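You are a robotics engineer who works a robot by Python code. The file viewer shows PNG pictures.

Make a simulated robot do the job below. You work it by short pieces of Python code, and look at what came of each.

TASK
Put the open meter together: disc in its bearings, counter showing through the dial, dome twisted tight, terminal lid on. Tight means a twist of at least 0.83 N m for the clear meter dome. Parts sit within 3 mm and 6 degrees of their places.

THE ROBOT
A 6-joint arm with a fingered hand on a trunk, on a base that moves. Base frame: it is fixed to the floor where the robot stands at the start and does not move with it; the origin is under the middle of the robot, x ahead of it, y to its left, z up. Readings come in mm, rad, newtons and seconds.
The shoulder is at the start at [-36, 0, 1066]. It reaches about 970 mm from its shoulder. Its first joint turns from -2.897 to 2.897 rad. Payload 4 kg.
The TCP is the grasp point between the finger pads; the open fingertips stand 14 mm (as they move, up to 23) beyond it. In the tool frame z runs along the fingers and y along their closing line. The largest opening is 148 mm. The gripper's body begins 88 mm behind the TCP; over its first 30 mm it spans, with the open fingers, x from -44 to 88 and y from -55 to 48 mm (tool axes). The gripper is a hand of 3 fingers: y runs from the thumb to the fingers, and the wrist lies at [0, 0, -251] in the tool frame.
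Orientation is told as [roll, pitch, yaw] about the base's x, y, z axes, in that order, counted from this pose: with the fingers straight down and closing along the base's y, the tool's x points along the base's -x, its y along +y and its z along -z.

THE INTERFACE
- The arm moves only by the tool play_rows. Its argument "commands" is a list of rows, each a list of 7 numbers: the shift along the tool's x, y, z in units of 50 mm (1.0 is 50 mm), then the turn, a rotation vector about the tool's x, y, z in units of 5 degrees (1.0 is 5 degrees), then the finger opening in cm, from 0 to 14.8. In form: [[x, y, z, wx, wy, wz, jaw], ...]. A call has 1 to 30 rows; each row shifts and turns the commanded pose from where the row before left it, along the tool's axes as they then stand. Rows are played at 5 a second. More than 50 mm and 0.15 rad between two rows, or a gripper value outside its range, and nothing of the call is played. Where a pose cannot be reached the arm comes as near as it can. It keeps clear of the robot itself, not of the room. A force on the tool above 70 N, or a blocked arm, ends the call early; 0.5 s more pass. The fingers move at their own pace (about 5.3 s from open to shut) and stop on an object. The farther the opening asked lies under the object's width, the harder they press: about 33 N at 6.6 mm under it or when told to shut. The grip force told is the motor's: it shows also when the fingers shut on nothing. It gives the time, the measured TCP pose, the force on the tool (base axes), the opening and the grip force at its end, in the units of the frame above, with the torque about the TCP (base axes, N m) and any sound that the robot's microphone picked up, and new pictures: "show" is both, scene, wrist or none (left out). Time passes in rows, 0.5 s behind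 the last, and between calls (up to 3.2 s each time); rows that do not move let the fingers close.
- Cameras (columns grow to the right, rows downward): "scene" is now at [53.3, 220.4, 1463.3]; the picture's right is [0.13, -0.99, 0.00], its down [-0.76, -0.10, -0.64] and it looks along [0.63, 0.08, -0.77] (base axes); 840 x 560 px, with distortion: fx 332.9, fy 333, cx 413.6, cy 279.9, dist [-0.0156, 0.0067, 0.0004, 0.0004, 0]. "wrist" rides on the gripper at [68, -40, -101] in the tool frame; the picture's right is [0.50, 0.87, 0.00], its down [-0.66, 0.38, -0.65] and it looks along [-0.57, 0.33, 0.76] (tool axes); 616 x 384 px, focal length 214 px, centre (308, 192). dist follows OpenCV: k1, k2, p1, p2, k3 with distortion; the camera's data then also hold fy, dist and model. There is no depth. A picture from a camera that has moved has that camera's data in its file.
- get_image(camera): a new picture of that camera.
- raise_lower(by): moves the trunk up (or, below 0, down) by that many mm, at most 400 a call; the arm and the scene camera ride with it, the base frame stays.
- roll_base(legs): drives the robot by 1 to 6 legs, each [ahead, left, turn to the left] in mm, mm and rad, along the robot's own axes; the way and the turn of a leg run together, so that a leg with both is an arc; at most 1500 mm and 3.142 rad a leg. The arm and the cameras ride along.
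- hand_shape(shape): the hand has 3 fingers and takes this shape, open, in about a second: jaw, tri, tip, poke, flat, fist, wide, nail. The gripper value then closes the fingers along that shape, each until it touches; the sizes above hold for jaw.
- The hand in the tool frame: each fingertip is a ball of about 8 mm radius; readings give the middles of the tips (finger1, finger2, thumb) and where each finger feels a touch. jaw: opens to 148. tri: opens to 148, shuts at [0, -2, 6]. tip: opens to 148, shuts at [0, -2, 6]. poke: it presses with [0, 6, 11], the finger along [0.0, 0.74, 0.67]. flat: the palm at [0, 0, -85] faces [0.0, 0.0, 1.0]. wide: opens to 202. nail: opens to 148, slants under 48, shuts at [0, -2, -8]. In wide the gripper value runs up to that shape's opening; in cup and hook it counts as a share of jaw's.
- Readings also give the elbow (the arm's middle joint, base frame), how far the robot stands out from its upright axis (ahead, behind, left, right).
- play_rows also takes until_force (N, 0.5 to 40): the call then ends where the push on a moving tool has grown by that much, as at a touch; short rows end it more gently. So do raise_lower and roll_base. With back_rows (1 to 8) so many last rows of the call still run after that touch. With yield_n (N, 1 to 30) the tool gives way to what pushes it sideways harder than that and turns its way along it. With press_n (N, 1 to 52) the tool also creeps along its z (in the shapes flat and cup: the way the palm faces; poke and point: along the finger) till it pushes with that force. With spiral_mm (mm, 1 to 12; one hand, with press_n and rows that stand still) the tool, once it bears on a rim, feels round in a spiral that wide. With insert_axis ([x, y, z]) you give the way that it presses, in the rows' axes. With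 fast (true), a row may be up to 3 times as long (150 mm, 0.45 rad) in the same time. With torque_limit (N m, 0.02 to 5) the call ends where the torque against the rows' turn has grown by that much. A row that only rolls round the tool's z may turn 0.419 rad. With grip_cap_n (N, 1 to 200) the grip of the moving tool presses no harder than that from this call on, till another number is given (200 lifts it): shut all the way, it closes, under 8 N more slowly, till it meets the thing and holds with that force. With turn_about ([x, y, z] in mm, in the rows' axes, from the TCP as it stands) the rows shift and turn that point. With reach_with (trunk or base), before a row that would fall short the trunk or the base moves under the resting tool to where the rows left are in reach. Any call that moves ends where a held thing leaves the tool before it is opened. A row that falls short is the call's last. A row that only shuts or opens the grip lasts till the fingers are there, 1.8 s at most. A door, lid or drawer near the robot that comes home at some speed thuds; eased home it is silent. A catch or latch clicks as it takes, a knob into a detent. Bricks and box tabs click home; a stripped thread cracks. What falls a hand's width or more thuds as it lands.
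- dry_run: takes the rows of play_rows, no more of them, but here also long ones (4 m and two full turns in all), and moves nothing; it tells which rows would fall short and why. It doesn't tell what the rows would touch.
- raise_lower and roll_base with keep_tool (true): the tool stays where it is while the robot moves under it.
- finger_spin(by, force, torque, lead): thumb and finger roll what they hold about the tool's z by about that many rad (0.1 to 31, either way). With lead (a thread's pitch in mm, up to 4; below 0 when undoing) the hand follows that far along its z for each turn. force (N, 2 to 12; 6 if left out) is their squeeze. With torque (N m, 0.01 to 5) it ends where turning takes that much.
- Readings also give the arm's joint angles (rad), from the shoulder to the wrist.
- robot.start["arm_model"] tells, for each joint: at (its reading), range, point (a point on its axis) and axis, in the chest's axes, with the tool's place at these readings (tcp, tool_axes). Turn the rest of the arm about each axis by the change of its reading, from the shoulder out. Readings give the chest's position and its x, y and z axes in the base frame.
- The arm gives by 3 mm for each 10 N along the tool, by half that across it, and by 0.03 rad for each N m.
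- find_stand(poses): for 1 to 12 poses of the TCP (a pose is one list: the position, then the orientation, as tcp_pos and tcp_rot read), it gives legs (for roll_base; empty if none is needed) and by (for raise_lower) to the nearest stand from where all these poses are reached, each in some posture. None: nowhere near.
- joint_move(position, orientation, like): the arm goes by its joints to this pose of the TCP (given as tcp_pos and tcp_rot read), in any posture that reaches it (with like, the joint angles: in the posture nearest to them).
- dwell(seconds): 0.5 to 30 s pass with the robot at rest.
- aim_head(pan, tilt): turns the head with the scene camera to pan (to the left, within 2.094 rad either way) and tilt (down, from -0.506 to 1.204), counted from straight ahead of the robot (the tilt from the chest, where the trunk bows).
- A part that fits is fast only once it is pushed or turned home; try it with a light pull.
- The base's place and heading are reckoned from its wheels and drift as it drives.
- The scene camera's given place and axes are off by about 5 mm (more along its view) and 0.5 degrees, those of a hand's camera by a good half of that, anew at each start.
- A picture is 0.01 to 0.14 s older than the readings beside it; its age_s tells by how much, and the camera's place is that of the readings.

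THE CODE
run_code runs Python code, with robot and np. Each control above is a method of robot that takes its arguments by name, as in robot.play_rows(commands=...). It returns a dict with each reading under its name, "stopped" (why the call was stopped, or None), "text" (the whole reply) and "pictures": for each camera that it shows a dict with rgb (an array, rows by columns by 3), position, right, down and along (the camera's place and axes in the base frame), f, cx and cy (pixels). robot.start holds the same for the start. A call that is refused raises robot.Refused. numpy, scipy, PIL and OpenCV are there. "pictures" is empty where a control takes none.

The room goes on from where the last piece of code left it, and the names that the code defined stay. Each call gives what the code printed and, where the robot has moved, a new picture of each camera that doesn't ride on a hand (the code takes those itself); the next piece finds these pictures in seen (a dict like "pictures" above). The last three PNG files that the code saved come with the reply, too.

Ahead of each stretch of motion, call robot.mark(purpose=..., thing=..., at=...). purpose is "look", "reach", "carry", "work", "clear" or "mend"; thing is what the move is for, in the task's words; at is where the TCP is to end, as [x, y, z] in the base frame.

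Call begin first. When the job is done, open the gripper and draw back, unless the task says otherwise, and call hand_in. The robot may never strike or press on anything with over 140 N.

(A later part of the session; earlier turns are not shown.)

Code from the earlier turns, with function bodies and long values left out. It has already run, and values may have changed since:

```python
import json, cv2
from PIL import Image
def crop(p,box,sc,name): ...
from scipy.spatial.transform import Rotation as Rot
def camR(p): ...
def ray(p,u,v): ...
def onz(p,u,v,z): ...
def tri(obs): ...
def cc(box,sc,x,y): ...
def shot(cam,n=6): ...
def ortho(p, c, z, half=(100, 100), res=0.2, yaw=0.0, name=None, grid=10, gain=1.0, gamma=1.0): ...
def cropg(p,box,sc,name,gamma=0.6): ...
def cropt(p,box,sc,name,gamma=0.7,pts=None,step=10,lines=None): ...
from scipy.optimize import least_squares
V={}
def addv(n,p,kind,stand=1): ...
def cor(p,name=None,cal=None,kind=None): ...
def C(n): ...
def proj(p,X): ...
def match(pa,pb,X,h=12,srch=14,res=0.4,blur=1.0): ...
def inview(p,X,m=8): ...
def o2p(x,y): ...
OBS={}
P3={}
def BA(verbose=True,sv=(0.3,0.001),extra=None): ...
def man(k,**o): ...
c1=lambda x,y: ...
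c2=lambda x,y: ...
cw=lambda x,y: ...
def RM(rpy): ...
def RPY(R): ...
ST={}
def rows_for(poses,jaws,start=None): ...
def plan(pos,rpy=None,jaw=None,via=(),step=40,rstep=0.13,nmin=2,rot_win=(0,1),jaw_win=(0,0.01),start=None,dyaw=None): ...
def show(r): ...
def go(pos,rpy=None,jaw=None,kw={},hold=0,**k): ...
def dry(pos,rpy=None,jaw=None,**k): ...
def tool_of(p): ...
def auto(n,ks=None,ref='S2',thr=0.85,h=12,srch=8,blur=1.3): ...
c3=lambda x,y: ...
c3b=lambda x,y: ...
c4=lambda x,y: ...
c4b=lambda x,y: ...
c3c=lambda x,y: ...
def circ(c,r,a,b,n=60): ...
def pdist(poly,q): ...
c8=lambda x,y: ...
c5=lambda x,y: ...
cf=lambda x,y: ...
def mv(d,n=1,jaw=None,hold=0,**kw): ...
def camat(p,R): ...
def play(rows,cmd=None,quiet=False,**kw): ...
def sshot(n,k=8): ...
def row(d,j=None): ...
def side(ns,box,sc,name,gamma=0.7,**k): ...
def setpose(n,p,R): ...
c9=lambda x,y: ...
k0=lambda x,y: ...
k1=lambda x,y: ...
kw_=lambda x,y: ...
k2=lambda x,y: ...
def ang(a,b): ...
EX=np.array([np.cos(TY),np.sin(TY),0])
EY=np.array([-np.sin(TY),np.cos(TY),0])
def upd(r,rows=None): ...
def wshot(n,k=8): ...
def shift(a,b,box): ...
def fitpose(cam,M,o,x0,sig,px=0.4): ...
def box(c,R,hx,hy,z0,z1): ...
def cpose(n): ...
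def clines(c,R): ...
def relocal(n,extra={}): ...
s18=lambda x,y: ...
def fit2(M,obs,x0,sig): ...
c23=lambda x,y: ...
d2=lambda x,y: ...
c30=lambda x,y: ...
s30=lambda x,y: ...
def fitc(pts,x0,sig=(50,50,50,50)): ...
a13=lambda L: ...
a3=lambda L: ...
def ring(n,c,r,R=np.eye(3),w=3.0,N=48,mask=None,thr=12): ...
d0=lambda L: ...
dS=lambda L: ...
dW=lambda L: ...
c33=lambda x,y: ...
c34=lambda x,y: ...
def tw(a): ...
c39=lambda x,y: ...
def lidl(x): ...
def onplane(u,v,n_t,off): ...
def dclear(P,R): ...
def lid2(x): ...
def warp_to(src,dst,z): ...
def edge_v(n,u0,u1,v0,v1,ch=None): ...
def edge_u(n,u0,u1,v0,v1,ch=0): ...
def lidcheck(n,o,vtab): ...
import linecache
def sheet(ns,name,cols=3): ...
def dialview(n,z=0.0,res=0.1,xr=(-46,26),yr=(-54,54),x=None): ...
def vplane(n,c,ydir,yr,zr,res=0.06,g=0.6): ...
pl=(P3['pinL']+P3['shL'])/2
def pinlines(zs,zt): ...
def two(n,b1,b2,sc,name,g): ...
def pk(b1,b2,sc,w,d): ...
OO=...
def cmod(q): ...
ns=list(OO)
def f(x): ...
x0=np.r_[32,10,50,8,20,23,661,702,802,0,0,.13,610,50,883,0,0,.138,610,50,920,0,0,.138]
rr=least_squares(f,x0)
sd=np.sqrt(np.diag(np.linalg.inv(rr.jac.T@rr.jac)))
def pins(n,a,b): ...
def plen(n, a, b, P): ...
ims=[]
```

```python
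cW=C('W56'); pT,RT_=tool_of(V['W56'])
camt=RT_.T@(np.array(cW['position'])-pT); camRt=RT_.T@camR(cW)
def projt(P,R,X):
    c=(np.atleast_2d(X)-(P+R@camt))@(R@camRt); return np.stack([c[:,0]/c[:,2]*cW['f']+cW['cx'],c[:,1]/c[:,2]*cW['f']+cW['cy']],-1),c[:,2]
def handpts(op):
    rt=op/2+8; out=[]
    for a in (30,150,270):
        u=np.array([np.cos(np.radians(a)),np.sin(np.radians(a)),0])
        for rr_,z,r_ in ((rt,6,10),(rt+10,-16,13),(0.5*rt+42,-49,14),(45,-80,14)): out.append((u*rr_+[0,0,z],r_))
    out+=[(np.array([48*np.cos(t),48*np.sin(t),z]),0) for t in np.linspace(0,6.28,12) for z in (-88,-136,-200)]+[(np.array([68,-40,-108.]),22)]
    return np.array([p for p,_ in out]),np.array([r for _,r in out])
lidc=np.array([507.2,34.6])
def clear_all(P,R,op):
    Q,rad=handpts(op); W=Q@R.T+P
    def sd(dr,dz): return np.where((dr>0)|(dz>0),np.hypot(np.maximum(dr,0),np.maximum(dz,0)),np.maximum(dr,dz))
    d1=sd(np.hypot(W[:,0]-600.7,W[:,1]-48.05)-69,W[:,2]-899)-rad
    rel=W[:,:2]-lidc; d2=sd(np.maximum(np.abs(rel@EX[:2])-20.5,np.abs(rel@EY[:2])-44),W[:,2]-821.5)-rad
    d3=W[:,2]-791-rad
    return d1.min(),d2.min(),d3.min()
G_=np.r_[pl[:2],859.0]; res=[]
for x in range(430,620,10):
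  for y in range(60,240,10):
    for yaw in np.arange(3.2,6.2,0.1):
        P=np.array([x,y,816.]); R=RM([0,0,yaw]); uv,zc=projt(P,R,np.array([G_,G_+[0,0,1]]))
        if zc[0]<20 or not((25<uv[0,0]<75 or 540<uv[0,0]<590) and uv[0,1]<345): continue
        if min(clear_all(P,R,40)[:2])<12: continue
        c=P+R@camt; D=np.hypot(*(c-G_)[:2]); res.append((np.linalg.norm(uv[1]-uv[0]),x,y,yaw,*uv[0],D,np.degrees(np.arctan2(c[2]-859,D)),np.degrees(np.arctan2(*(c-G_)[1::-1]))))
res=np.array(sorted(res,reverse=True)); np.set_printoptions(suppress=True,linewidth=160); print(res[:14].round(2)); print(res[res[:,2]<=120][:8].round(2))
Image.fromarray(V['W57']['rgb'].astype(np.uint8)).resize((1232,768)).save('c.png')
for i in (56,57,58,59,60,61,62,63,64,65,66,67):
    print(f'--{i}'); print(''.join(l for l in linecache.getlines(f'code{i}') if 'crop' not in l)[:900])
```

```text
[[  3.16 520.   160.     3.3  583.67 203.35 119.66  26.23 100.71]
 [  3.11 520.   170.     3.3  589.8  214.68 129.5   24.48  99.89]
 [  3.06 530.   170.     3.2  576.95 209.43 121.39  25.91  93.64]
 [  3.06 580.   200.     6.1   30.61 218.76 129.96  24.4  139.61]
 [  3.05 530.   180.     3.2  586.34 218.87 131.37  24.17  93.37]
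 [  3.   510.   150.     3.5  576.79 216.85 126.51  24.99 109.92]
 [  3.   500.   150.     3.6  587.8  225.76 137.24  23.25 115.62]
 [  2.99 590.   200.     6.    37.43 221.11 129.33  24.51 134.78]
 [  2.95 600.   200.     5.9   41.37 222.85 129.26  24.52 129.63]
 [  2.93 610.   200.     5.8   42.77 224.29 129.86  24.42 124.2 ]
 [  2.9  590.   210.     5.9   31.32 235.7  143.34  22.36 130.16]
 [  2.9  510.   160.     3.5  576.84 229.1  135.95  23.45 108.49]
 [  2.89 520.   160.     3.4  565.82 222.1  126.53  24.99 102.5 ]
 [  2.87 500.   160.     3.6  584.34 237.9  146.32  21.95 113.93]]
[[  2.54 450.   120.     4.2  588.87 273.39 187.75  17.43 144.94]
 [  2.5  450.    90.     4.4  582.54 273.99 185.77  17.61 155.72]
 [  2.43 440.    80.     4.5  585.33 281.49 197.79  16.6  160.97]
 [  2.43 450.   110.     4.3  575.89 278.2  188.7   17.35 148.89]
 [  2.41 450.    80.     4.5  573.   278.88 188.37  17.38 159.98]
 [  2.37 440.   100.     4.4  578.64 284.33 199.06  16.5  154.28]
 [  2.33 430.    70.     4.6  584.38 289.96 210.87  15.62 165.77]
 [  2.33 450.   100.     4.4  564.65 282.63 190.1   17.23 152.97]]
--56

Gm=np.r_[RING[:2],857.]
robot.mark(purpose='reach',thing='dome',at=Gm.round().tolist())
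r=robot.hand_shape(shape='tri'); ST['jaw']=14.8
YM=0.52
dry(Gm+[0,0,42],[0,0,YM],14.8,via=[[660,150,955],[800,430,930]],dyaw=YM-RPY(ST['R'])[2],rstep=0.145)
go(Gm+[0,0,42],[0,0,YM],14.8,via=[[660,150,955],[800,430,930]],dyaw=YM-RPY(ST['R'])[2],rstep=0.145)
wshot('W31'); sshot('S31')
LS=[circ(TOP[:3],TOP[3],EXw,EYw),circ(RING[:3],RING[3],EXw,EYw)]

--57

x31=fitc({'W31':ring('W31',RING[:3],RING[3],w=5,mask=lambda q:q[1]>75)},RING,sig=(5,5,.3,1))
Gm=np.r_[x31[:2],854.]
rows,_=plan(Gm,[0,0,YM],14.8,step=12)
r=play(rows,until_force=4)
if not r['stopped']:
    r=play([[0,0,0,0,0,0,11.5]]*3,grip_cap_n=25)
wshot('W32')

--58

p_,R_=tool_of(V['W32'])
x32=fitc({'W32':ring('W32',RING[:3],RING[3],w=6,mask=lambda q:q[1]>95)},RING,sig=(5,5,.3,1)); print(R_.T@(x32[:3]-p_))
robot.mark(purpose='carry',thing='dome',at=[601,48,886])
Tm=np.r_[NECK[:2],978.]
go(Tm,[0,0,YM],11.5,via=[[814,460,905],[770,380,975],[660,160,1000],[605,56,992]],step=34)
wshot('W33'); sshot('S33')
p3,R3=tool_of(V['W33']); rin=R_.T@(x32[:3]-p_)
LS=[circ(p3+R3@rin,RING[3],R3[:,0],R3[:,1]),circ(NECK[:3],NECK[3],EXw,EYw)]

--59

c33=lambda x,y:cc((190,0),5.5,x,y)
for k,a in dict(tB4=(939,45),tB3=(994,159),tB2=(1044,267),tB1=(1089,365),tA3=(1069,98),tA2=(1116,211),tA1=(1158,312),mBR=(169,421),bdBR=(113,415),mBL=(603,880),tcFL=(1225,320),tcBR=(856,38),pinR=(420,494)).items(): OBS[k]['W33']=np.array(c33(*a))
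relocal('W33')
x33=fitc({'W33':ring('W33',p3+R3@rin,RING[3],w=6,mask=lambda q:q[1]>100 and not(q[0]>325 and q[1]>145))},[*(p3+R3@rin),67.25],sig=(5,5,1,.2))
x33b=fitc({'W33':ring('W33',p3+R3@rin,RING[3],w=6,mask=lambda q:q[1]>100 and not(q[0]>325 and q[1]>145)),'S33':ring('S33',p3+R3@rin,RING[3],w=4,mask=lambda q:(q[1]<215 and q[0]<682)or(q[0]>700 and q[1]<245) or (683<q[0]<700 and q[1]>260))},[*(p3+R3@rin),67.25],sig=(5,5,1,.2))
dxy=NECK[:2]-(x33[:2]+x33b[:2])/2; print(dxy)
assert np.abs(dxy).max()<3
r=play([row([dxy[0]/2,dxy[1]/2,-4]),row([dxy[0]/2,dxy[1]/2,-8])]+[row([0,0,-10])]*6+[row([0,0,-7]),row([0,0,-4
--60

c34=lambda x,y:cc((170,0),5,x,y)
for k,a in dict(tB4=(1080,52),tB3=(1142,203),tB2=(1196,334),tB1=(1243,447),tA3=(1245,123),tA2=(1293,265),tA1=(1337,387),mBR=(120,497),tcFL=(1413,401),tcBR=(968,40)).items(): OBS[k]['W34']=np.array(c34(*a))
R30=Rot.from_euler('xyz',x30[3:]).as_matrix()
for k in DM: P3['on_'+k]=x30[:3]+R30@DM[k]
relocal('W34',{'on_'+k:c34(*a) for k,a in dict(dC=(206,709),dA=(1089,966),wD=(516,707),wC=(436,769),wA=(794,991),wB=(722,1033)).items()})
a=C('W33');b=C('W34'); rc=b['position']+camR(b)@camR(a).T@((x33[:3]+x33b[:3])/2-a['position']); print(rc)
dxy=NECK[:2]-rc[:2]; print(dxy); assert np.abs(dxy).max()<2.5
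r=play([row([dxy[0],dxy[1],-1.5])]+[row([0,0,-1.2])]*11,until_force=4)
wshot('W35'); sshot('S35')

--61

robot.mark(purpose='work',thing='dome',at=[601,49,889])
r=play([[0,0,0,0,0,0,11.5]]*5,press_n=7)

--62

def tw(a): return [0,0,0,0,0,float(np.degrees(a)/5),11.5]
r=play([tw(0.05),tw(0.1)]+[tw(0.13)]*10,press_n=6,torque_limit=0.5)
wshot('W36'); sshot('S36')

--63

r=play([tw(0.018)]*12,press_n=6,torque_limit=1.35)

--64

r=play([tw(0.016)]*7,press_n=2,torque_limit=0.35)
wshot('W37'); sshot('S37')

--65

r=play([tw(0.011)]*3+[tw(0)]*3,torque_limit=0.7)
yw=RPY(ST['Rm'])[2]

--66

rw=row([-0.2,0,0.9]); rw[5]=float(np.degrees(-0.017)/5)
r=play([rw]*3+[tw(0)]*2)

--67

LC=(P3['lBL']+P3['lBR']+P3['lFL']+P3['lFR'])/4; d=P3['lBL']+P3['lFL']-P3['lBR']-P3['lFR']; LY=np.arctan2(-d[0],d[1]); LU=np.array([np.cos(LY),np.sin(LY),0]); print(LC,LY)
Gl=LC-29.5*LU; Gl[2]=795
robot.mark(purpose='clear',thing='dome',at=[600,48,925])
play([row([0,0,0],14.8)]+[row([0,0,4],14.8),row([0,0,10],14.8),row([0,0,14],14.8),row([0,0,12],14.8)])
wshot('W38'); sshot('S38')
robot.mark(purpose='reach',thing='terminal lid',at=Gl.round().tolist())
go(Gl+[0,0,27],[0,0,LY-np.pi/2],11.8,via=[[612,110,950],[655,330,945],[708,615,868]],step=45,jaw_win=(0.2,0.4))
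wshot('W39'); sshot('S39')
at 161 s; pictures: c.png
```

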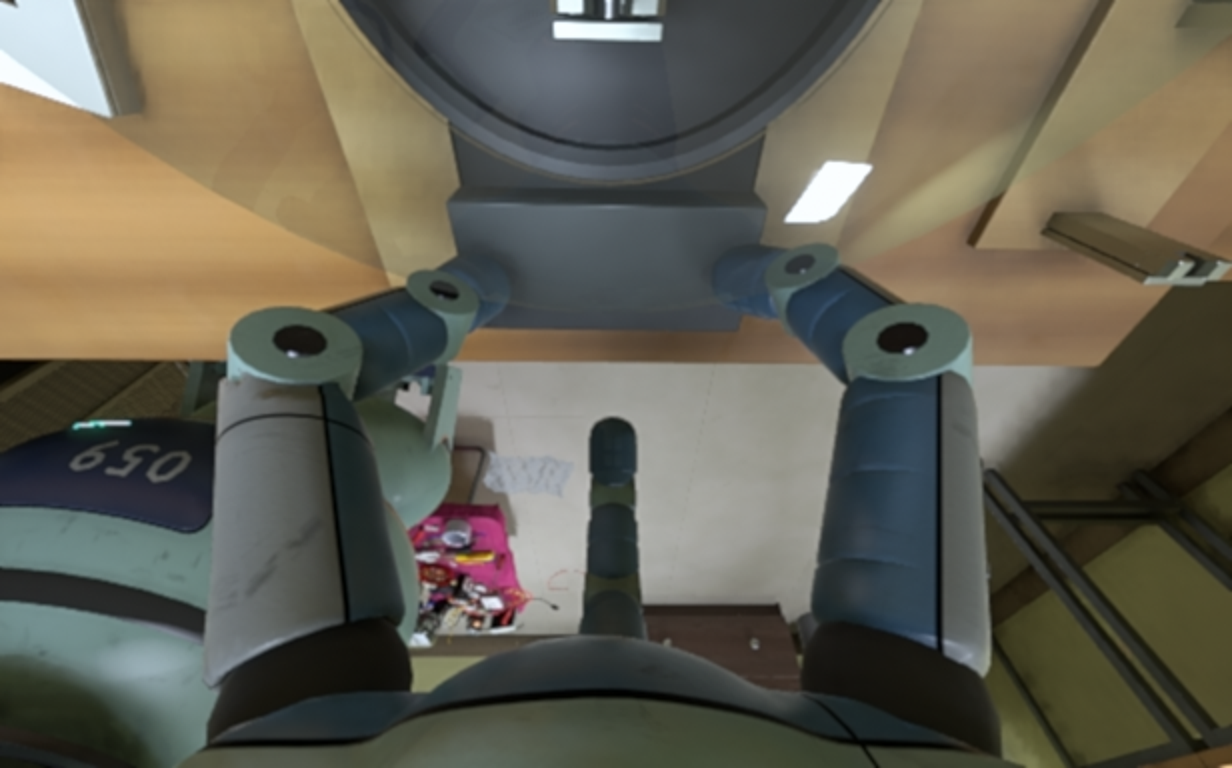

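```python
res=[]
for x in range(480,580,10):
  for y in range(120,200,10):
    for yaw in np.arange(3.1,4.1,0.1):
      for tl in (0.2,0.3,0.4):
       for az in (60,80,100,120):
        ax=np.array([-np.sin(np.radians(az)),np.cos(np.radians(az)),0])
        P=np.array([x,y,820.]); R=Rot.from_rotvec(ax*tl).as_matrix()@RM([0,0,yaw]); uv,zc=projt(P,R,np.array([G_,G_+[0,0,1]]))
        if zc[0]<20 or not(535<uv[0,0]<580 and uv[0,1]<345): continue
        cl_=clear_all(P,R,50)
        if min(cl_[:2])<14 or cl_[2]<5: continue
        c=P+R@camt; D=np.hypot(*(c-G_)[:2]); el=np.degrees(np.arctan2(c[2]-859,D))
        if el<13: res.append((np.linalg.norm(uv[1]-uv[0]),x,y,yaw,tl,az,*uv[0],D,el,np.degrees(np.arctan2(*(c-G_)[1::-1]))))
res=np.array(sorted(res,reverse=True)); print(res[:12].round(2)); print(res[res[:,1]<=520][:8].round(2))
```

```text
[[  2.68 500.   140.     3.5    0.4   60.   575.51 213.64 142.73   9.85 104.74]
 [  2.66 500.   130.     3.6    0.4   60.   564.22 225.8  139.43   9.91 107.78]
 [  2.62 490.   130.     3.7    0.4   60.   577.28 239.27 149.19   9.23 113.41]
 [  2.54 490.   140.     3.7    0.3   60.   573.68 238.48 154.28  12.83 113.98]
 [  2.49 500.   150.     3.5    0.4   60.   569.59 218.91 152.42   9.23 103.78]
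 [  2.48 500.   160.     3.5    0.3   60.   572.82 222.1  157.15  12.74 104.66]
 [  2.47 510.   140.     3.5    0.4   60.   543.09 219.7  140.52  10.   100.79]
 [  2.47 480.   140.     3.8    0.3   60.   579.31 252.18 165.01  12.07 118.9 ]
 [  2.46 500.   140.     3.6    0.4   60.   556.53 231.   148.98   9.29 106.61]
 [  2.45 500.   130.     3.7    0.4   60.   546.1  241.58 145.51   9.46 109.79]
 [  2.44 490.   150.     3.6    0.4   60.   579.35 231.92 161.57   8.57 108.99]
 [  2.43 480.   130.     3.9    0.3   60.   568.07 261.41 162.57  12.38 122.4 ]]
[[  2.68 500.   140.     3.5    0.4   60.   575.51 213.64 142.73   9.85 104.74]
 [  2.66 500.   130.     3.6    0.4   60.   564.22 225.8  139.43   9.91 107.78]
 [  2.62 490.   130.     3.7    0.4   60.   577.28 239.27 149.19   9.23 113.41]
 [  2.54 490.   140.     3.7    0.3   60.   573.68 238.48 154.28  12.83 113.98]
 [  2.49 500.   150.     3.5    0.4   60.   569.59 218.91 152.42   9.23 103.78]
 [  2.48 500.   160.     3.5    0.3   60.   572.82 222.1  157.15  12.74 104.66]
 [  2.47 510.   140.     3.5    0.4   60.   543.09 219.7  140.52  10.   100.79]
 [  2.47 480.   140.     3.8    0.3   60.   579.31 252.18 165.01  12.07 118.9 ]]
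at 161 s; pictures: none, as the robot has not moved
```

```python
az=60; ax=np.array([-np.sin(np.radians(az)),np.cos(np.radians(az)),0])
PL=np.array([497,137,821.]); RLk=Rot.from_rotvec(ax*0.38).as_matrix()@RM([0,0,3.6]); eL=RPY(RLk); print(eL)
viaK=[(483,38,852),(470,85,852),(480,125,835)]
rows,cmd=plan(PL,eL,6.0,via=viaK,step=20,rstep=0.12,rot_win=(0.08,1),jaw_win=(0.3,0.6))
def walk(rows,op,show_=True):
    P,R=ST['p'].copy(),ST['R'].copy(); m=[]
    for r_ in rows:
        P=P+R@(np.array(r_[:3])*50); R=R@Rot.from_rotvec(np.radians(5)*np.array(r_[3:6])).as_matrix(); c_=clear_all(P,R,op if op else r_[6]*10); m.append(c_)
        if show_: print(P.round(0),np.round(c_,1))
    return np.array(m)
m=walk(rows,66); t=robot.dry_run(commands=rows)['text']; print(t)
if m[:,0].min()>10 and m[2:,1].min()>5 and m[:,2].min()>0 and 'every row' in t:
    robot.mark(purpose='look',thing='counter',at=PL.round().tolist())
    r=play(rows,cmd)
    wshot('W58',10); sshot('S58')
    u,v=proj(C('W58'),G_)[0]; print(u,v)
    cropt(C('W58'),(int(u-90),int(v-70),min(616,int(u+60)),int(v+90)),7,'a.png',gamma=0.7)
    Image.fromarray(V['W58']['rgb'].astype(np.uint8)).resize((1232,768)).save('c.png')
```

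```text
[ 0.2182818  -0.31357612 -2.71782671]
[487.  32. 843.] [15.9  5.  35.1]
[484.  36. 851.] [14.6 13.1 43.5]
[478.  49. 852.] [ 4.1 14.1 43.7]
[473.  65. 852.] [-5.2 13.2 42.6]
[470.  80. 852.] [-10.5  12.3  41.5]
[471.  96. 850.] [-11.2   9.7  38.8]
[474. 110. 844.] [-6.   9.5 31.8]
[479. 123. 836.] [ 4.1 20.5 22.9]
[488. 132. 828.] [13.9 21.2 13.7]
[495. 136. 823.] [19.5 20.5  7.9]
[497. 137. 821.] [20.7 20.1  6. ]
every row is in reach
fingertips at the last pose, as now bent (base frame): [[537.0, 135.0, 805.0], [474.0, 106.0, 829.0], [476.0, 173.0, 806.0]]
at 161 s; pictures: scene
```

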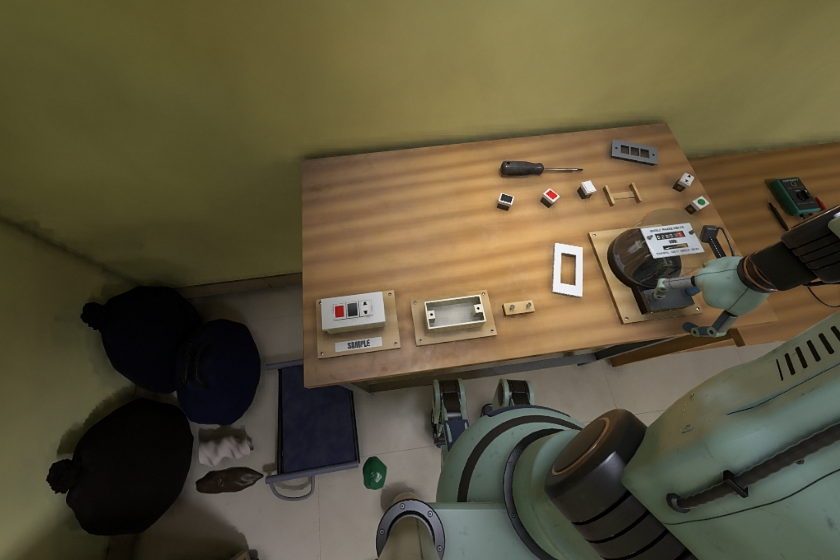

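```python
viaK=[(476,33,852),(444,75,852),(456,126,840)]
rows,cmd=plan(PL,eL,6.0,via=viaK,step=22,rstep=0.12,rot_win=(0.08,1),jaw_win=(0.3,0.6))
m=walk(rows,66); t=robot.dry_run(commands=rows)['text']; print(t)
if m[:,0].min()>10 and m[2:,1].min()>5 and m[:,2].min()>0 and 'every row' in t:
    robot.mark(purpose='look',thing='counter',at=PL.round().tolist())
    r=play(rows,cmd)
    wshot('W58',10); sshot('S58')
    u,v=proj(C('W58'),G_)[0]; print(u,v)
    cropt(C('W58'),(int(u-90),int(v-70),min(616,int(u+60)),int(v+90)),7,'a.png',gamma=0.7)
    Image.fromarray(V['W58']['rgb'].astype(np.uint8)).resize((1232,768)).save('c.png')
```

```text
[485.  31. 843.] [17.7  5.4 35.5]
[477.  33. 852.] [22.2 14.1 44.5]
[461.  43. 852.] [21.9 14.1 43.7]
[449.  60. 852.] [19.7 14.1 42.6]
[444.  79. 852.] [15.6 12.9 41.4]
[447. 100. 849.] [12.8  8.9 37.4]
[452. 119. 844.] [16.8 18.7 31.1]
[465. 131. 835.] [19.5 30.3 21.5]
[482. 136. 827.] [19.7 24.7 13. ]
[493. 137. 823.] [20.8 21.4  7.7]
[497. 137. 821.] [20.7 20.1  6. ]
every row is in reach
fingertips at the last pose, as now bent (base frame): [[537.0, 135.0, 805.0], [474.0, 106.0, 829.0], [476.0, 173.0, 806.0]]
meas [496.6 137.7 820.6] [ 0.2064 -0.3218 -2.7209] cmd [497. 137. 821.] [ 0.2183 -0.3136 -2.7178] err [-0.4  0.7 -0.4]
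time_s: 163.4 | tcp_pos: [497.3, 138.2, 821.2] | tcp_rot: [0.207, -0.322, -2.721] | ft_force: [0.7, 0.1, -0.5] | torque: [-0.01, 0.02, -0.02] | finger_gap: 60.5 | finger_force: 0.0 | fingertips: [[33.5, 18.8, 5.9], [-32.9, 18.3, 5.8], [0.1, -37.8, 6.3]] | joint angles: [0.328, 0.337, 0.0, 2.37, -0.738, 0.475, 1.484] | joints allow a turn about the tool's z of: [1.396, -4.363] | trunk travel left (down, up): [-219.0, 98.0] | chest position: [192.9, 326.8, 1070.4] | stopped: None
571.2371155539547 228.51588547301284
at 163 s; pictures: scene, a.png, c.png
```

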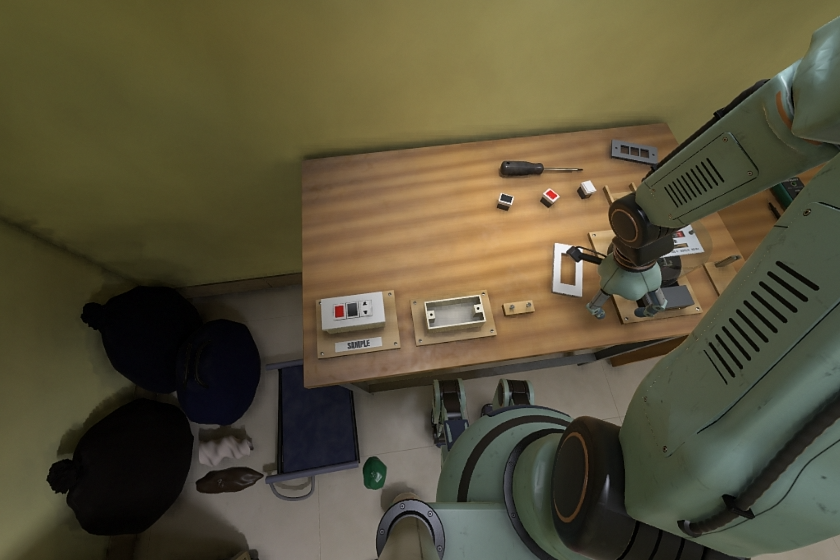

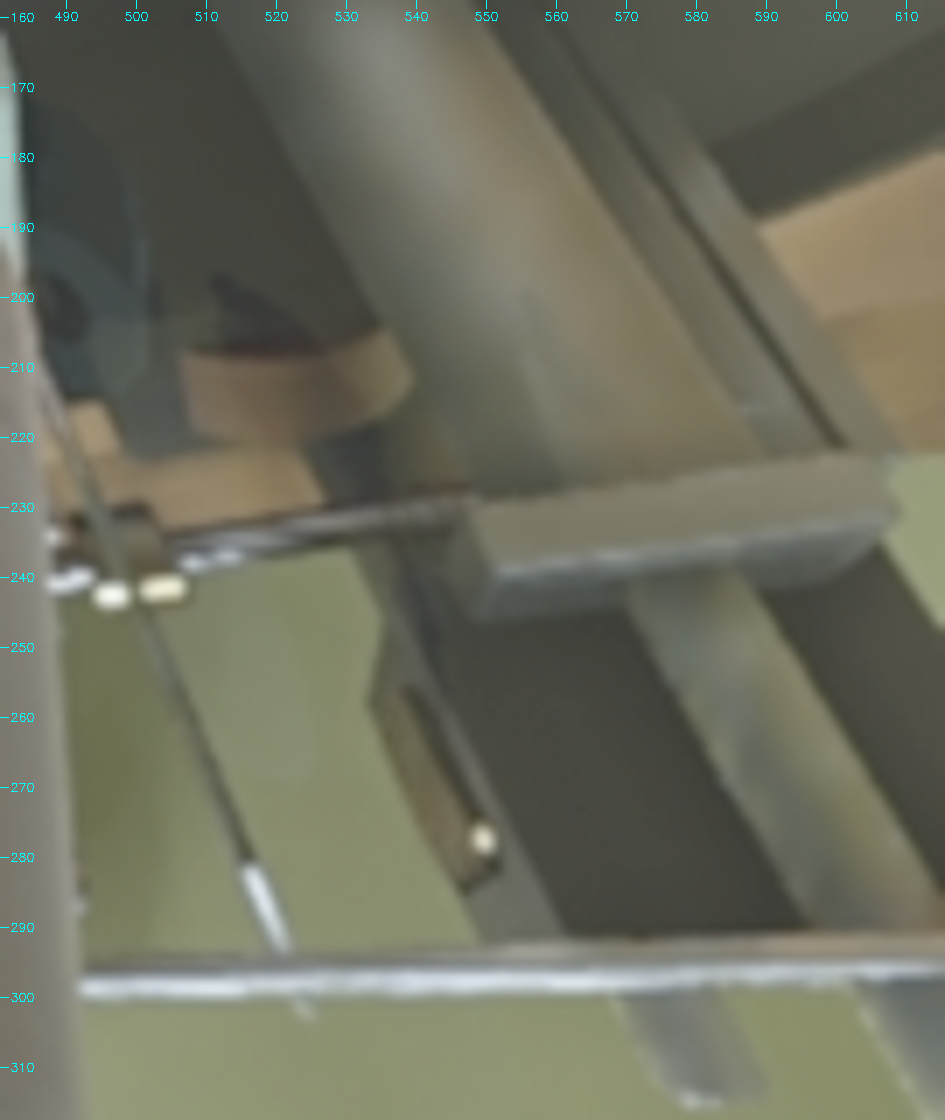

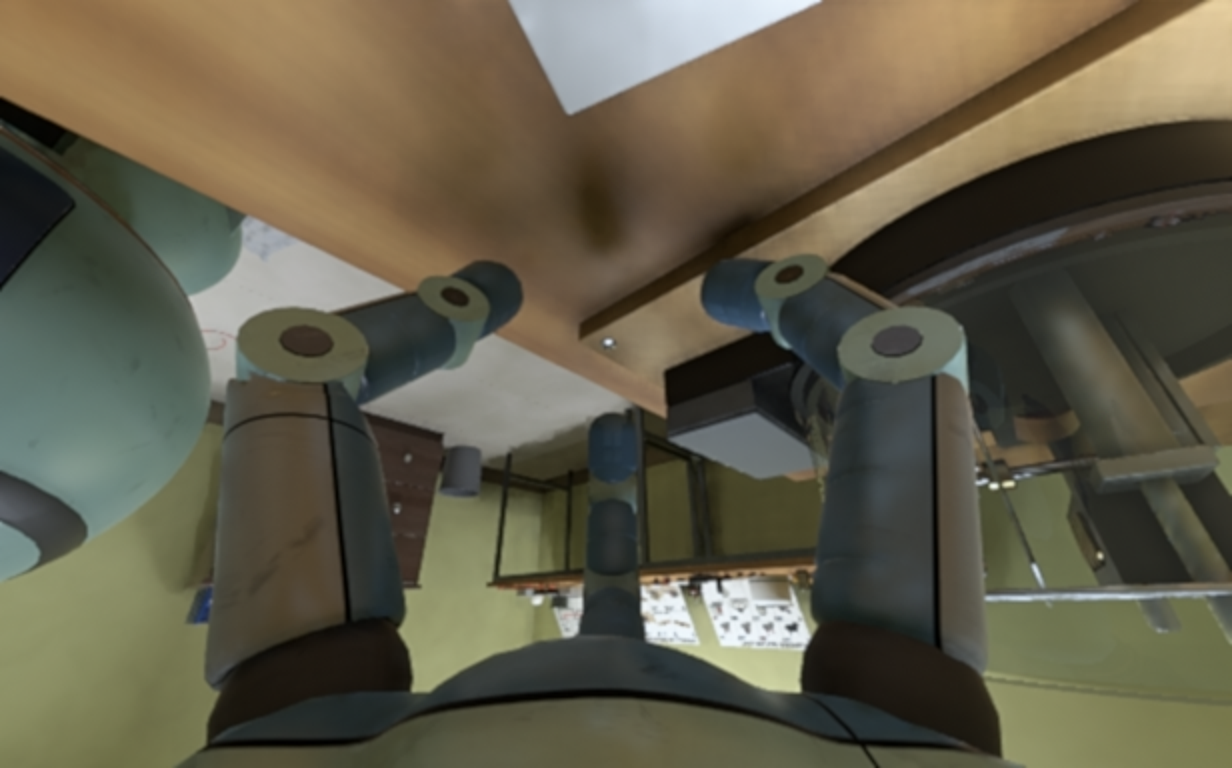

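```python
im=vplane('W58',pl[:2]+8*EY[:2],EX[:2],(-32,16),(835,898),res=0.06,g=0.7); Image.fromarray(im).save('a.png')
im=vplane('W58',pl[:2]+8*EY[:2],EX[:2],(-14,14),(848,868),res=0.025,g=1.0).astype(float); im=np.clip((im-60)*2.6,0,255).astype(np.uint8); Image.fromarray(im).save('b.png')
im=vplane('W58',lidc+44*EY[:2],EX[:2],(-30,45),(785,850),res=0.08,g=0.5); Image.fromarray(im).save('c.png')
print(np.round(C('W58')['position'],1))
```

```text
[559.3 229.  886.3]
at 163 s; pictures: a.png, b.png, c.png
```

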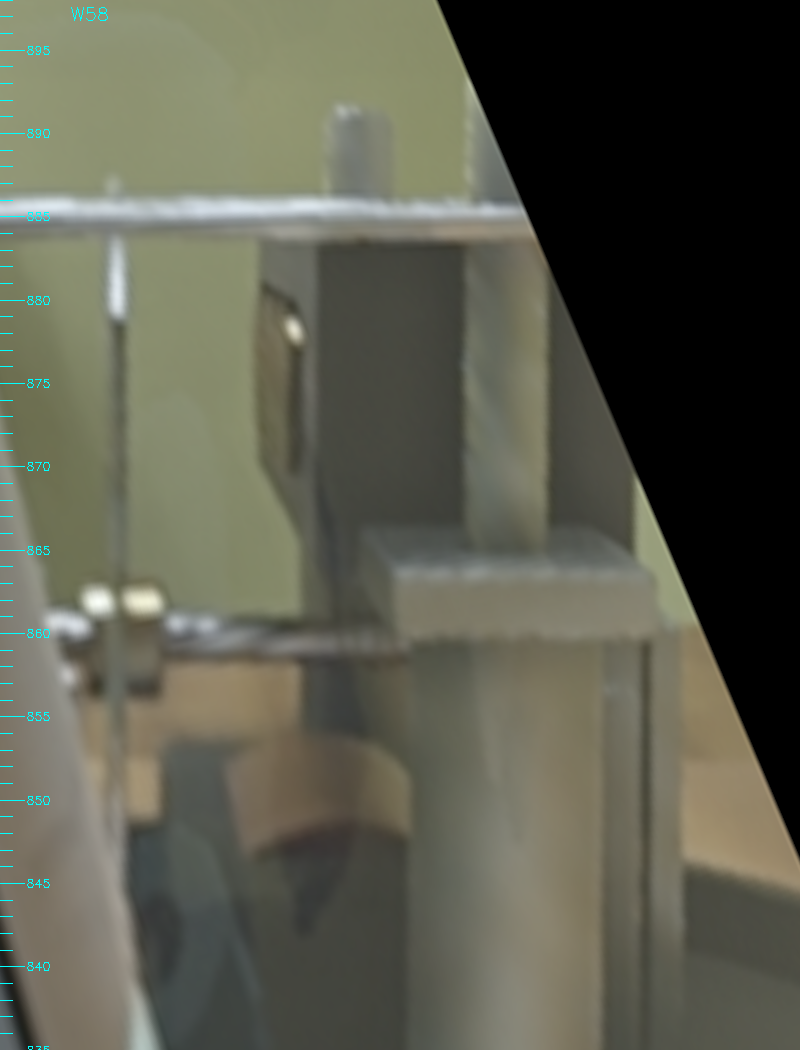

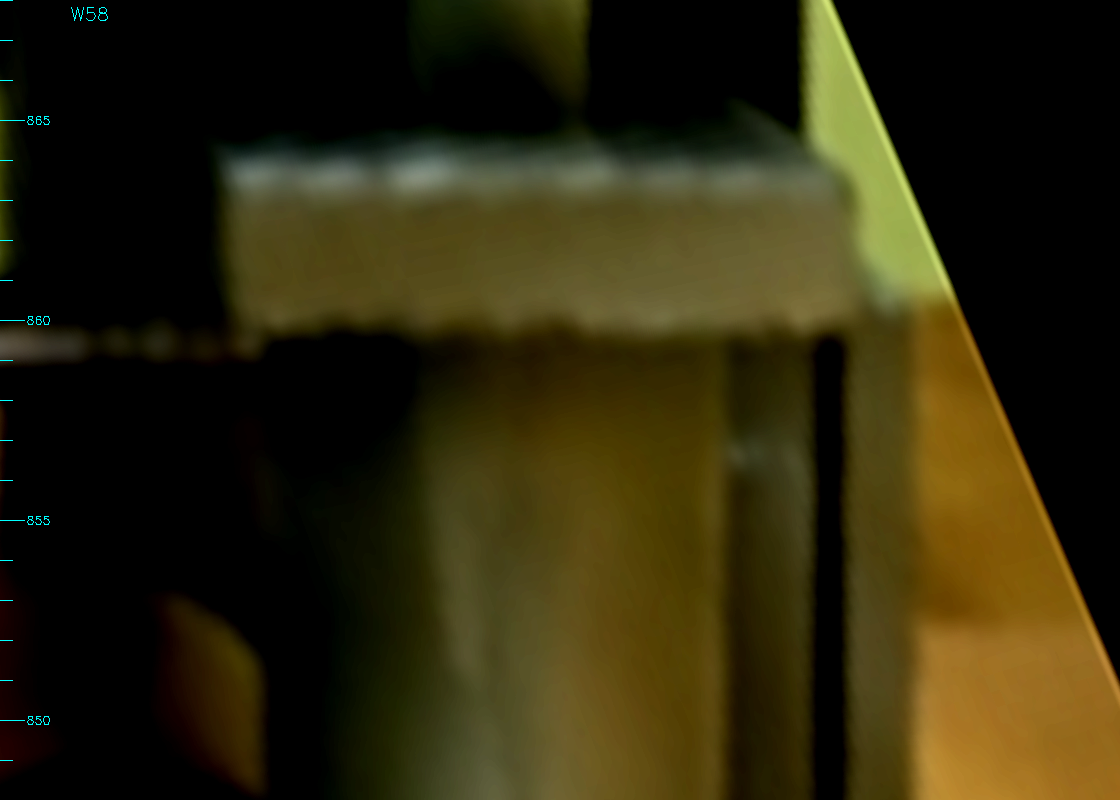

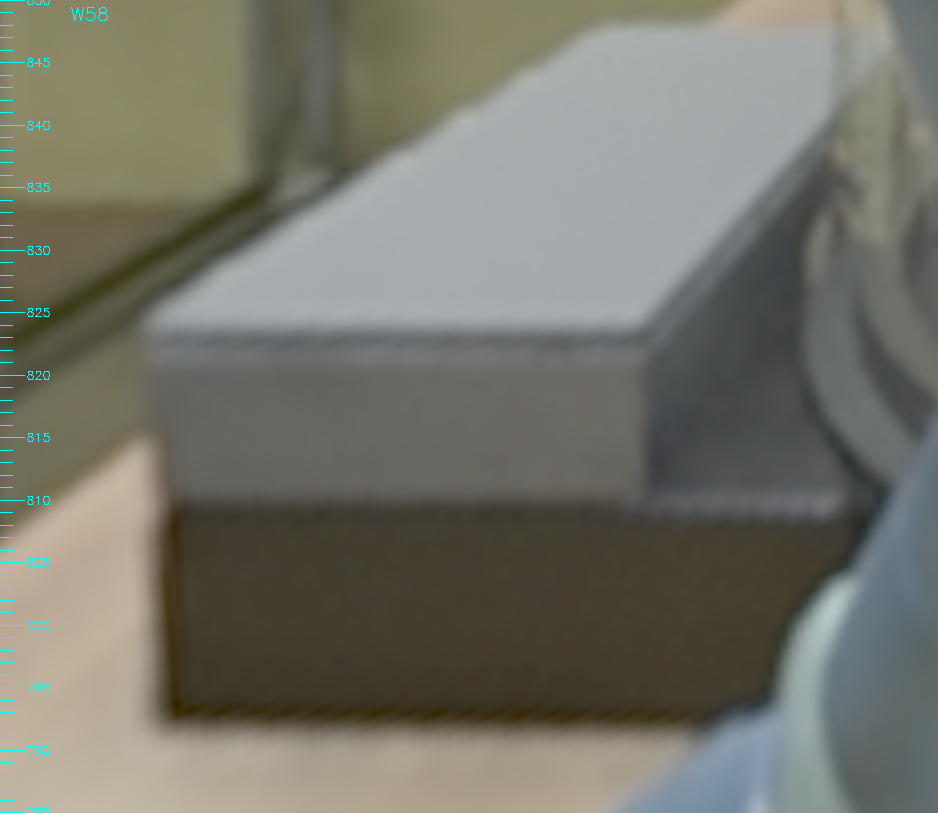

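```python
PE=np.array([490,260,960.])
rows,cmd=plan(PE,[0,0,3.5],12.0,via=[(488,160,860)],step=32,rstep=0.12,rot_win=(0.1,1),jaw_win=(0.35,0.6))
m=walk(rows,None); t=robot.dry_run(commands=rows)['text']; print(t)
if m[:,0].min()>12 and m[:,1].min()>5 and 'every row' in t:
    robot.mark(purpose='clear',thing='meter',at=PE.tolist())
    r=play(rows,cmd)
    wshot('W59',8); sshot('S59')
    cropt(C('S59'),(580,170,770,340),6,'a.png',gamma=0.7)
    Image.fromarray(V['W59']['rgb'].astype(np.uint8)).resize((1232,768)).save('c.png')
    Image.fromarray(V['S2']['rgb'].astype(np.uint8)).save('b.png')
```

```text
[495. 140. 826.] [24.4 26.3 11.9]
[491. 148. 841.] [32.9 40.5 26.9]
[488. 163. 864.] [45.3 65.  50.8]
[488. 180. 886.] [56.4 88.2 73.3]
[488. 200. 908.] [ 69.6 110.5  95.3]
[489. 220. 928.] [ 91.1 134.6 117.3]
[489. 241. 946.] [115.2 159.  137.3]
[490. 255. 957.] [131.6 174.4 149.2]
[490. 260. 960.] [137.1 179.6 153. ]
every row is in reach
fingertips at the last pose, as now bent (base frame): [[528.0, 255.0, 953.0], [466.0, 232.0, 953.0], [477.0, 297.0, 953.0]]
meas [489.4 260.8 957.3] [ 0.0003 -0.0059 -2.7837] cmd [490. 260. 960.] [ 0.      0.     -2.7832] err [-0.6  0.8 -2.7]
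time_s: 165.5 | tcp_pos: [489.4, 261.7, 956.9] | tcp_rot: [0.0, -0.005, -2.785] | ft_force: [-0.5, 0.1, 0.3] | torque: [-0.06, 0.01, 0.0] | finger_gap: 118.8 | finger_force: 0.1 | fingertips: [[58.8, 33.3, 6.4], [-57.9, 33.7, 5.8], [-0.4, -67.9, 5.5]] | joint angles: [0.264, -0.222, 0.0, 2.471, 0.061, 0.731, 0.906] | joints allow a turn about the tool's z of: [2.094, -3.84] | trunk travel left (down, up): [-219.0, 98.0] | chest position: [193.0, 326.9, 1070.4] | stopped: None
at 166 s; pictures: scene, a.png, c.png, b.png
```

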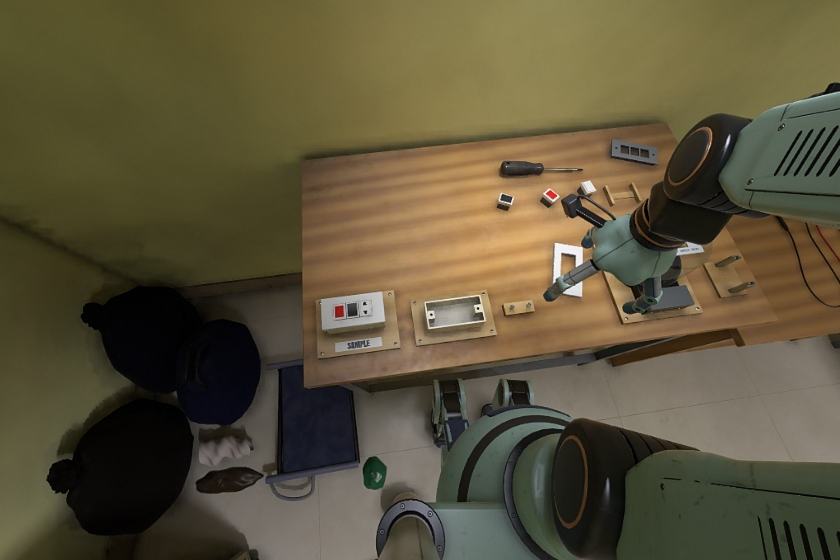

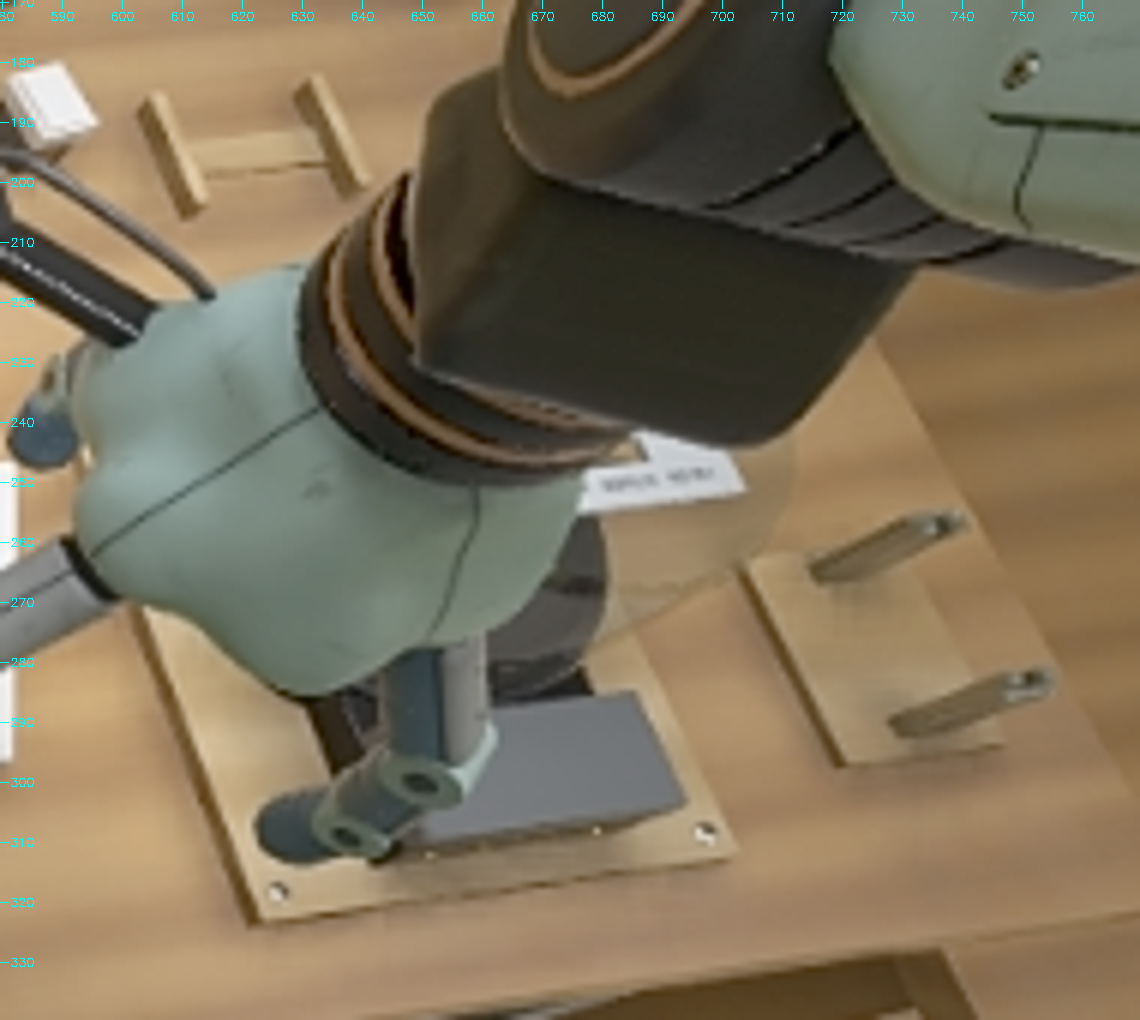

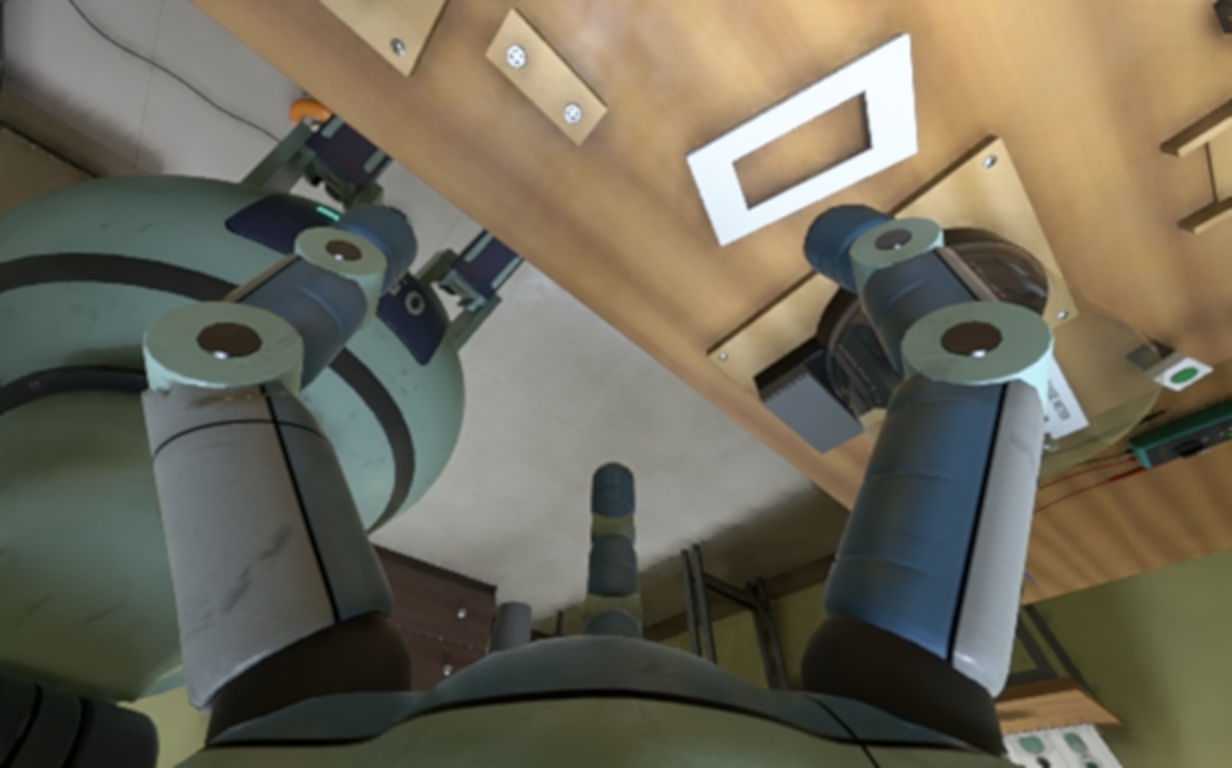

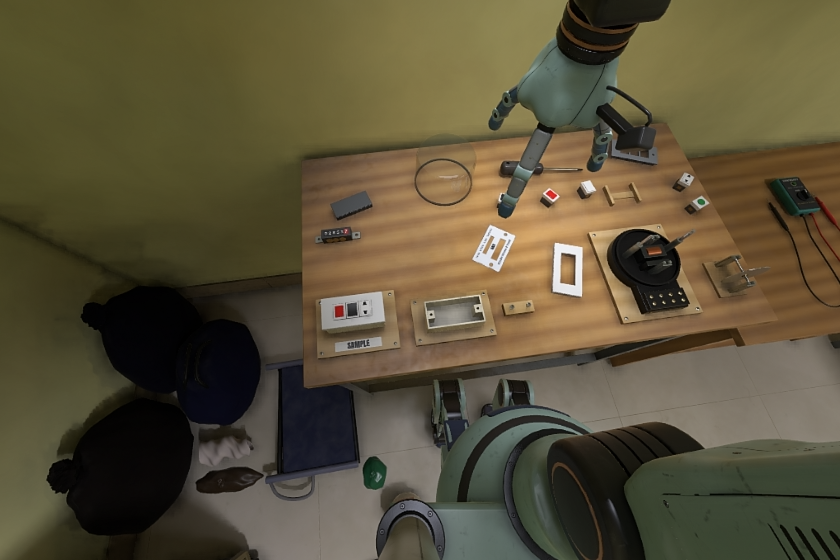

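Request:
hand_in()

```text
Handed in.
```

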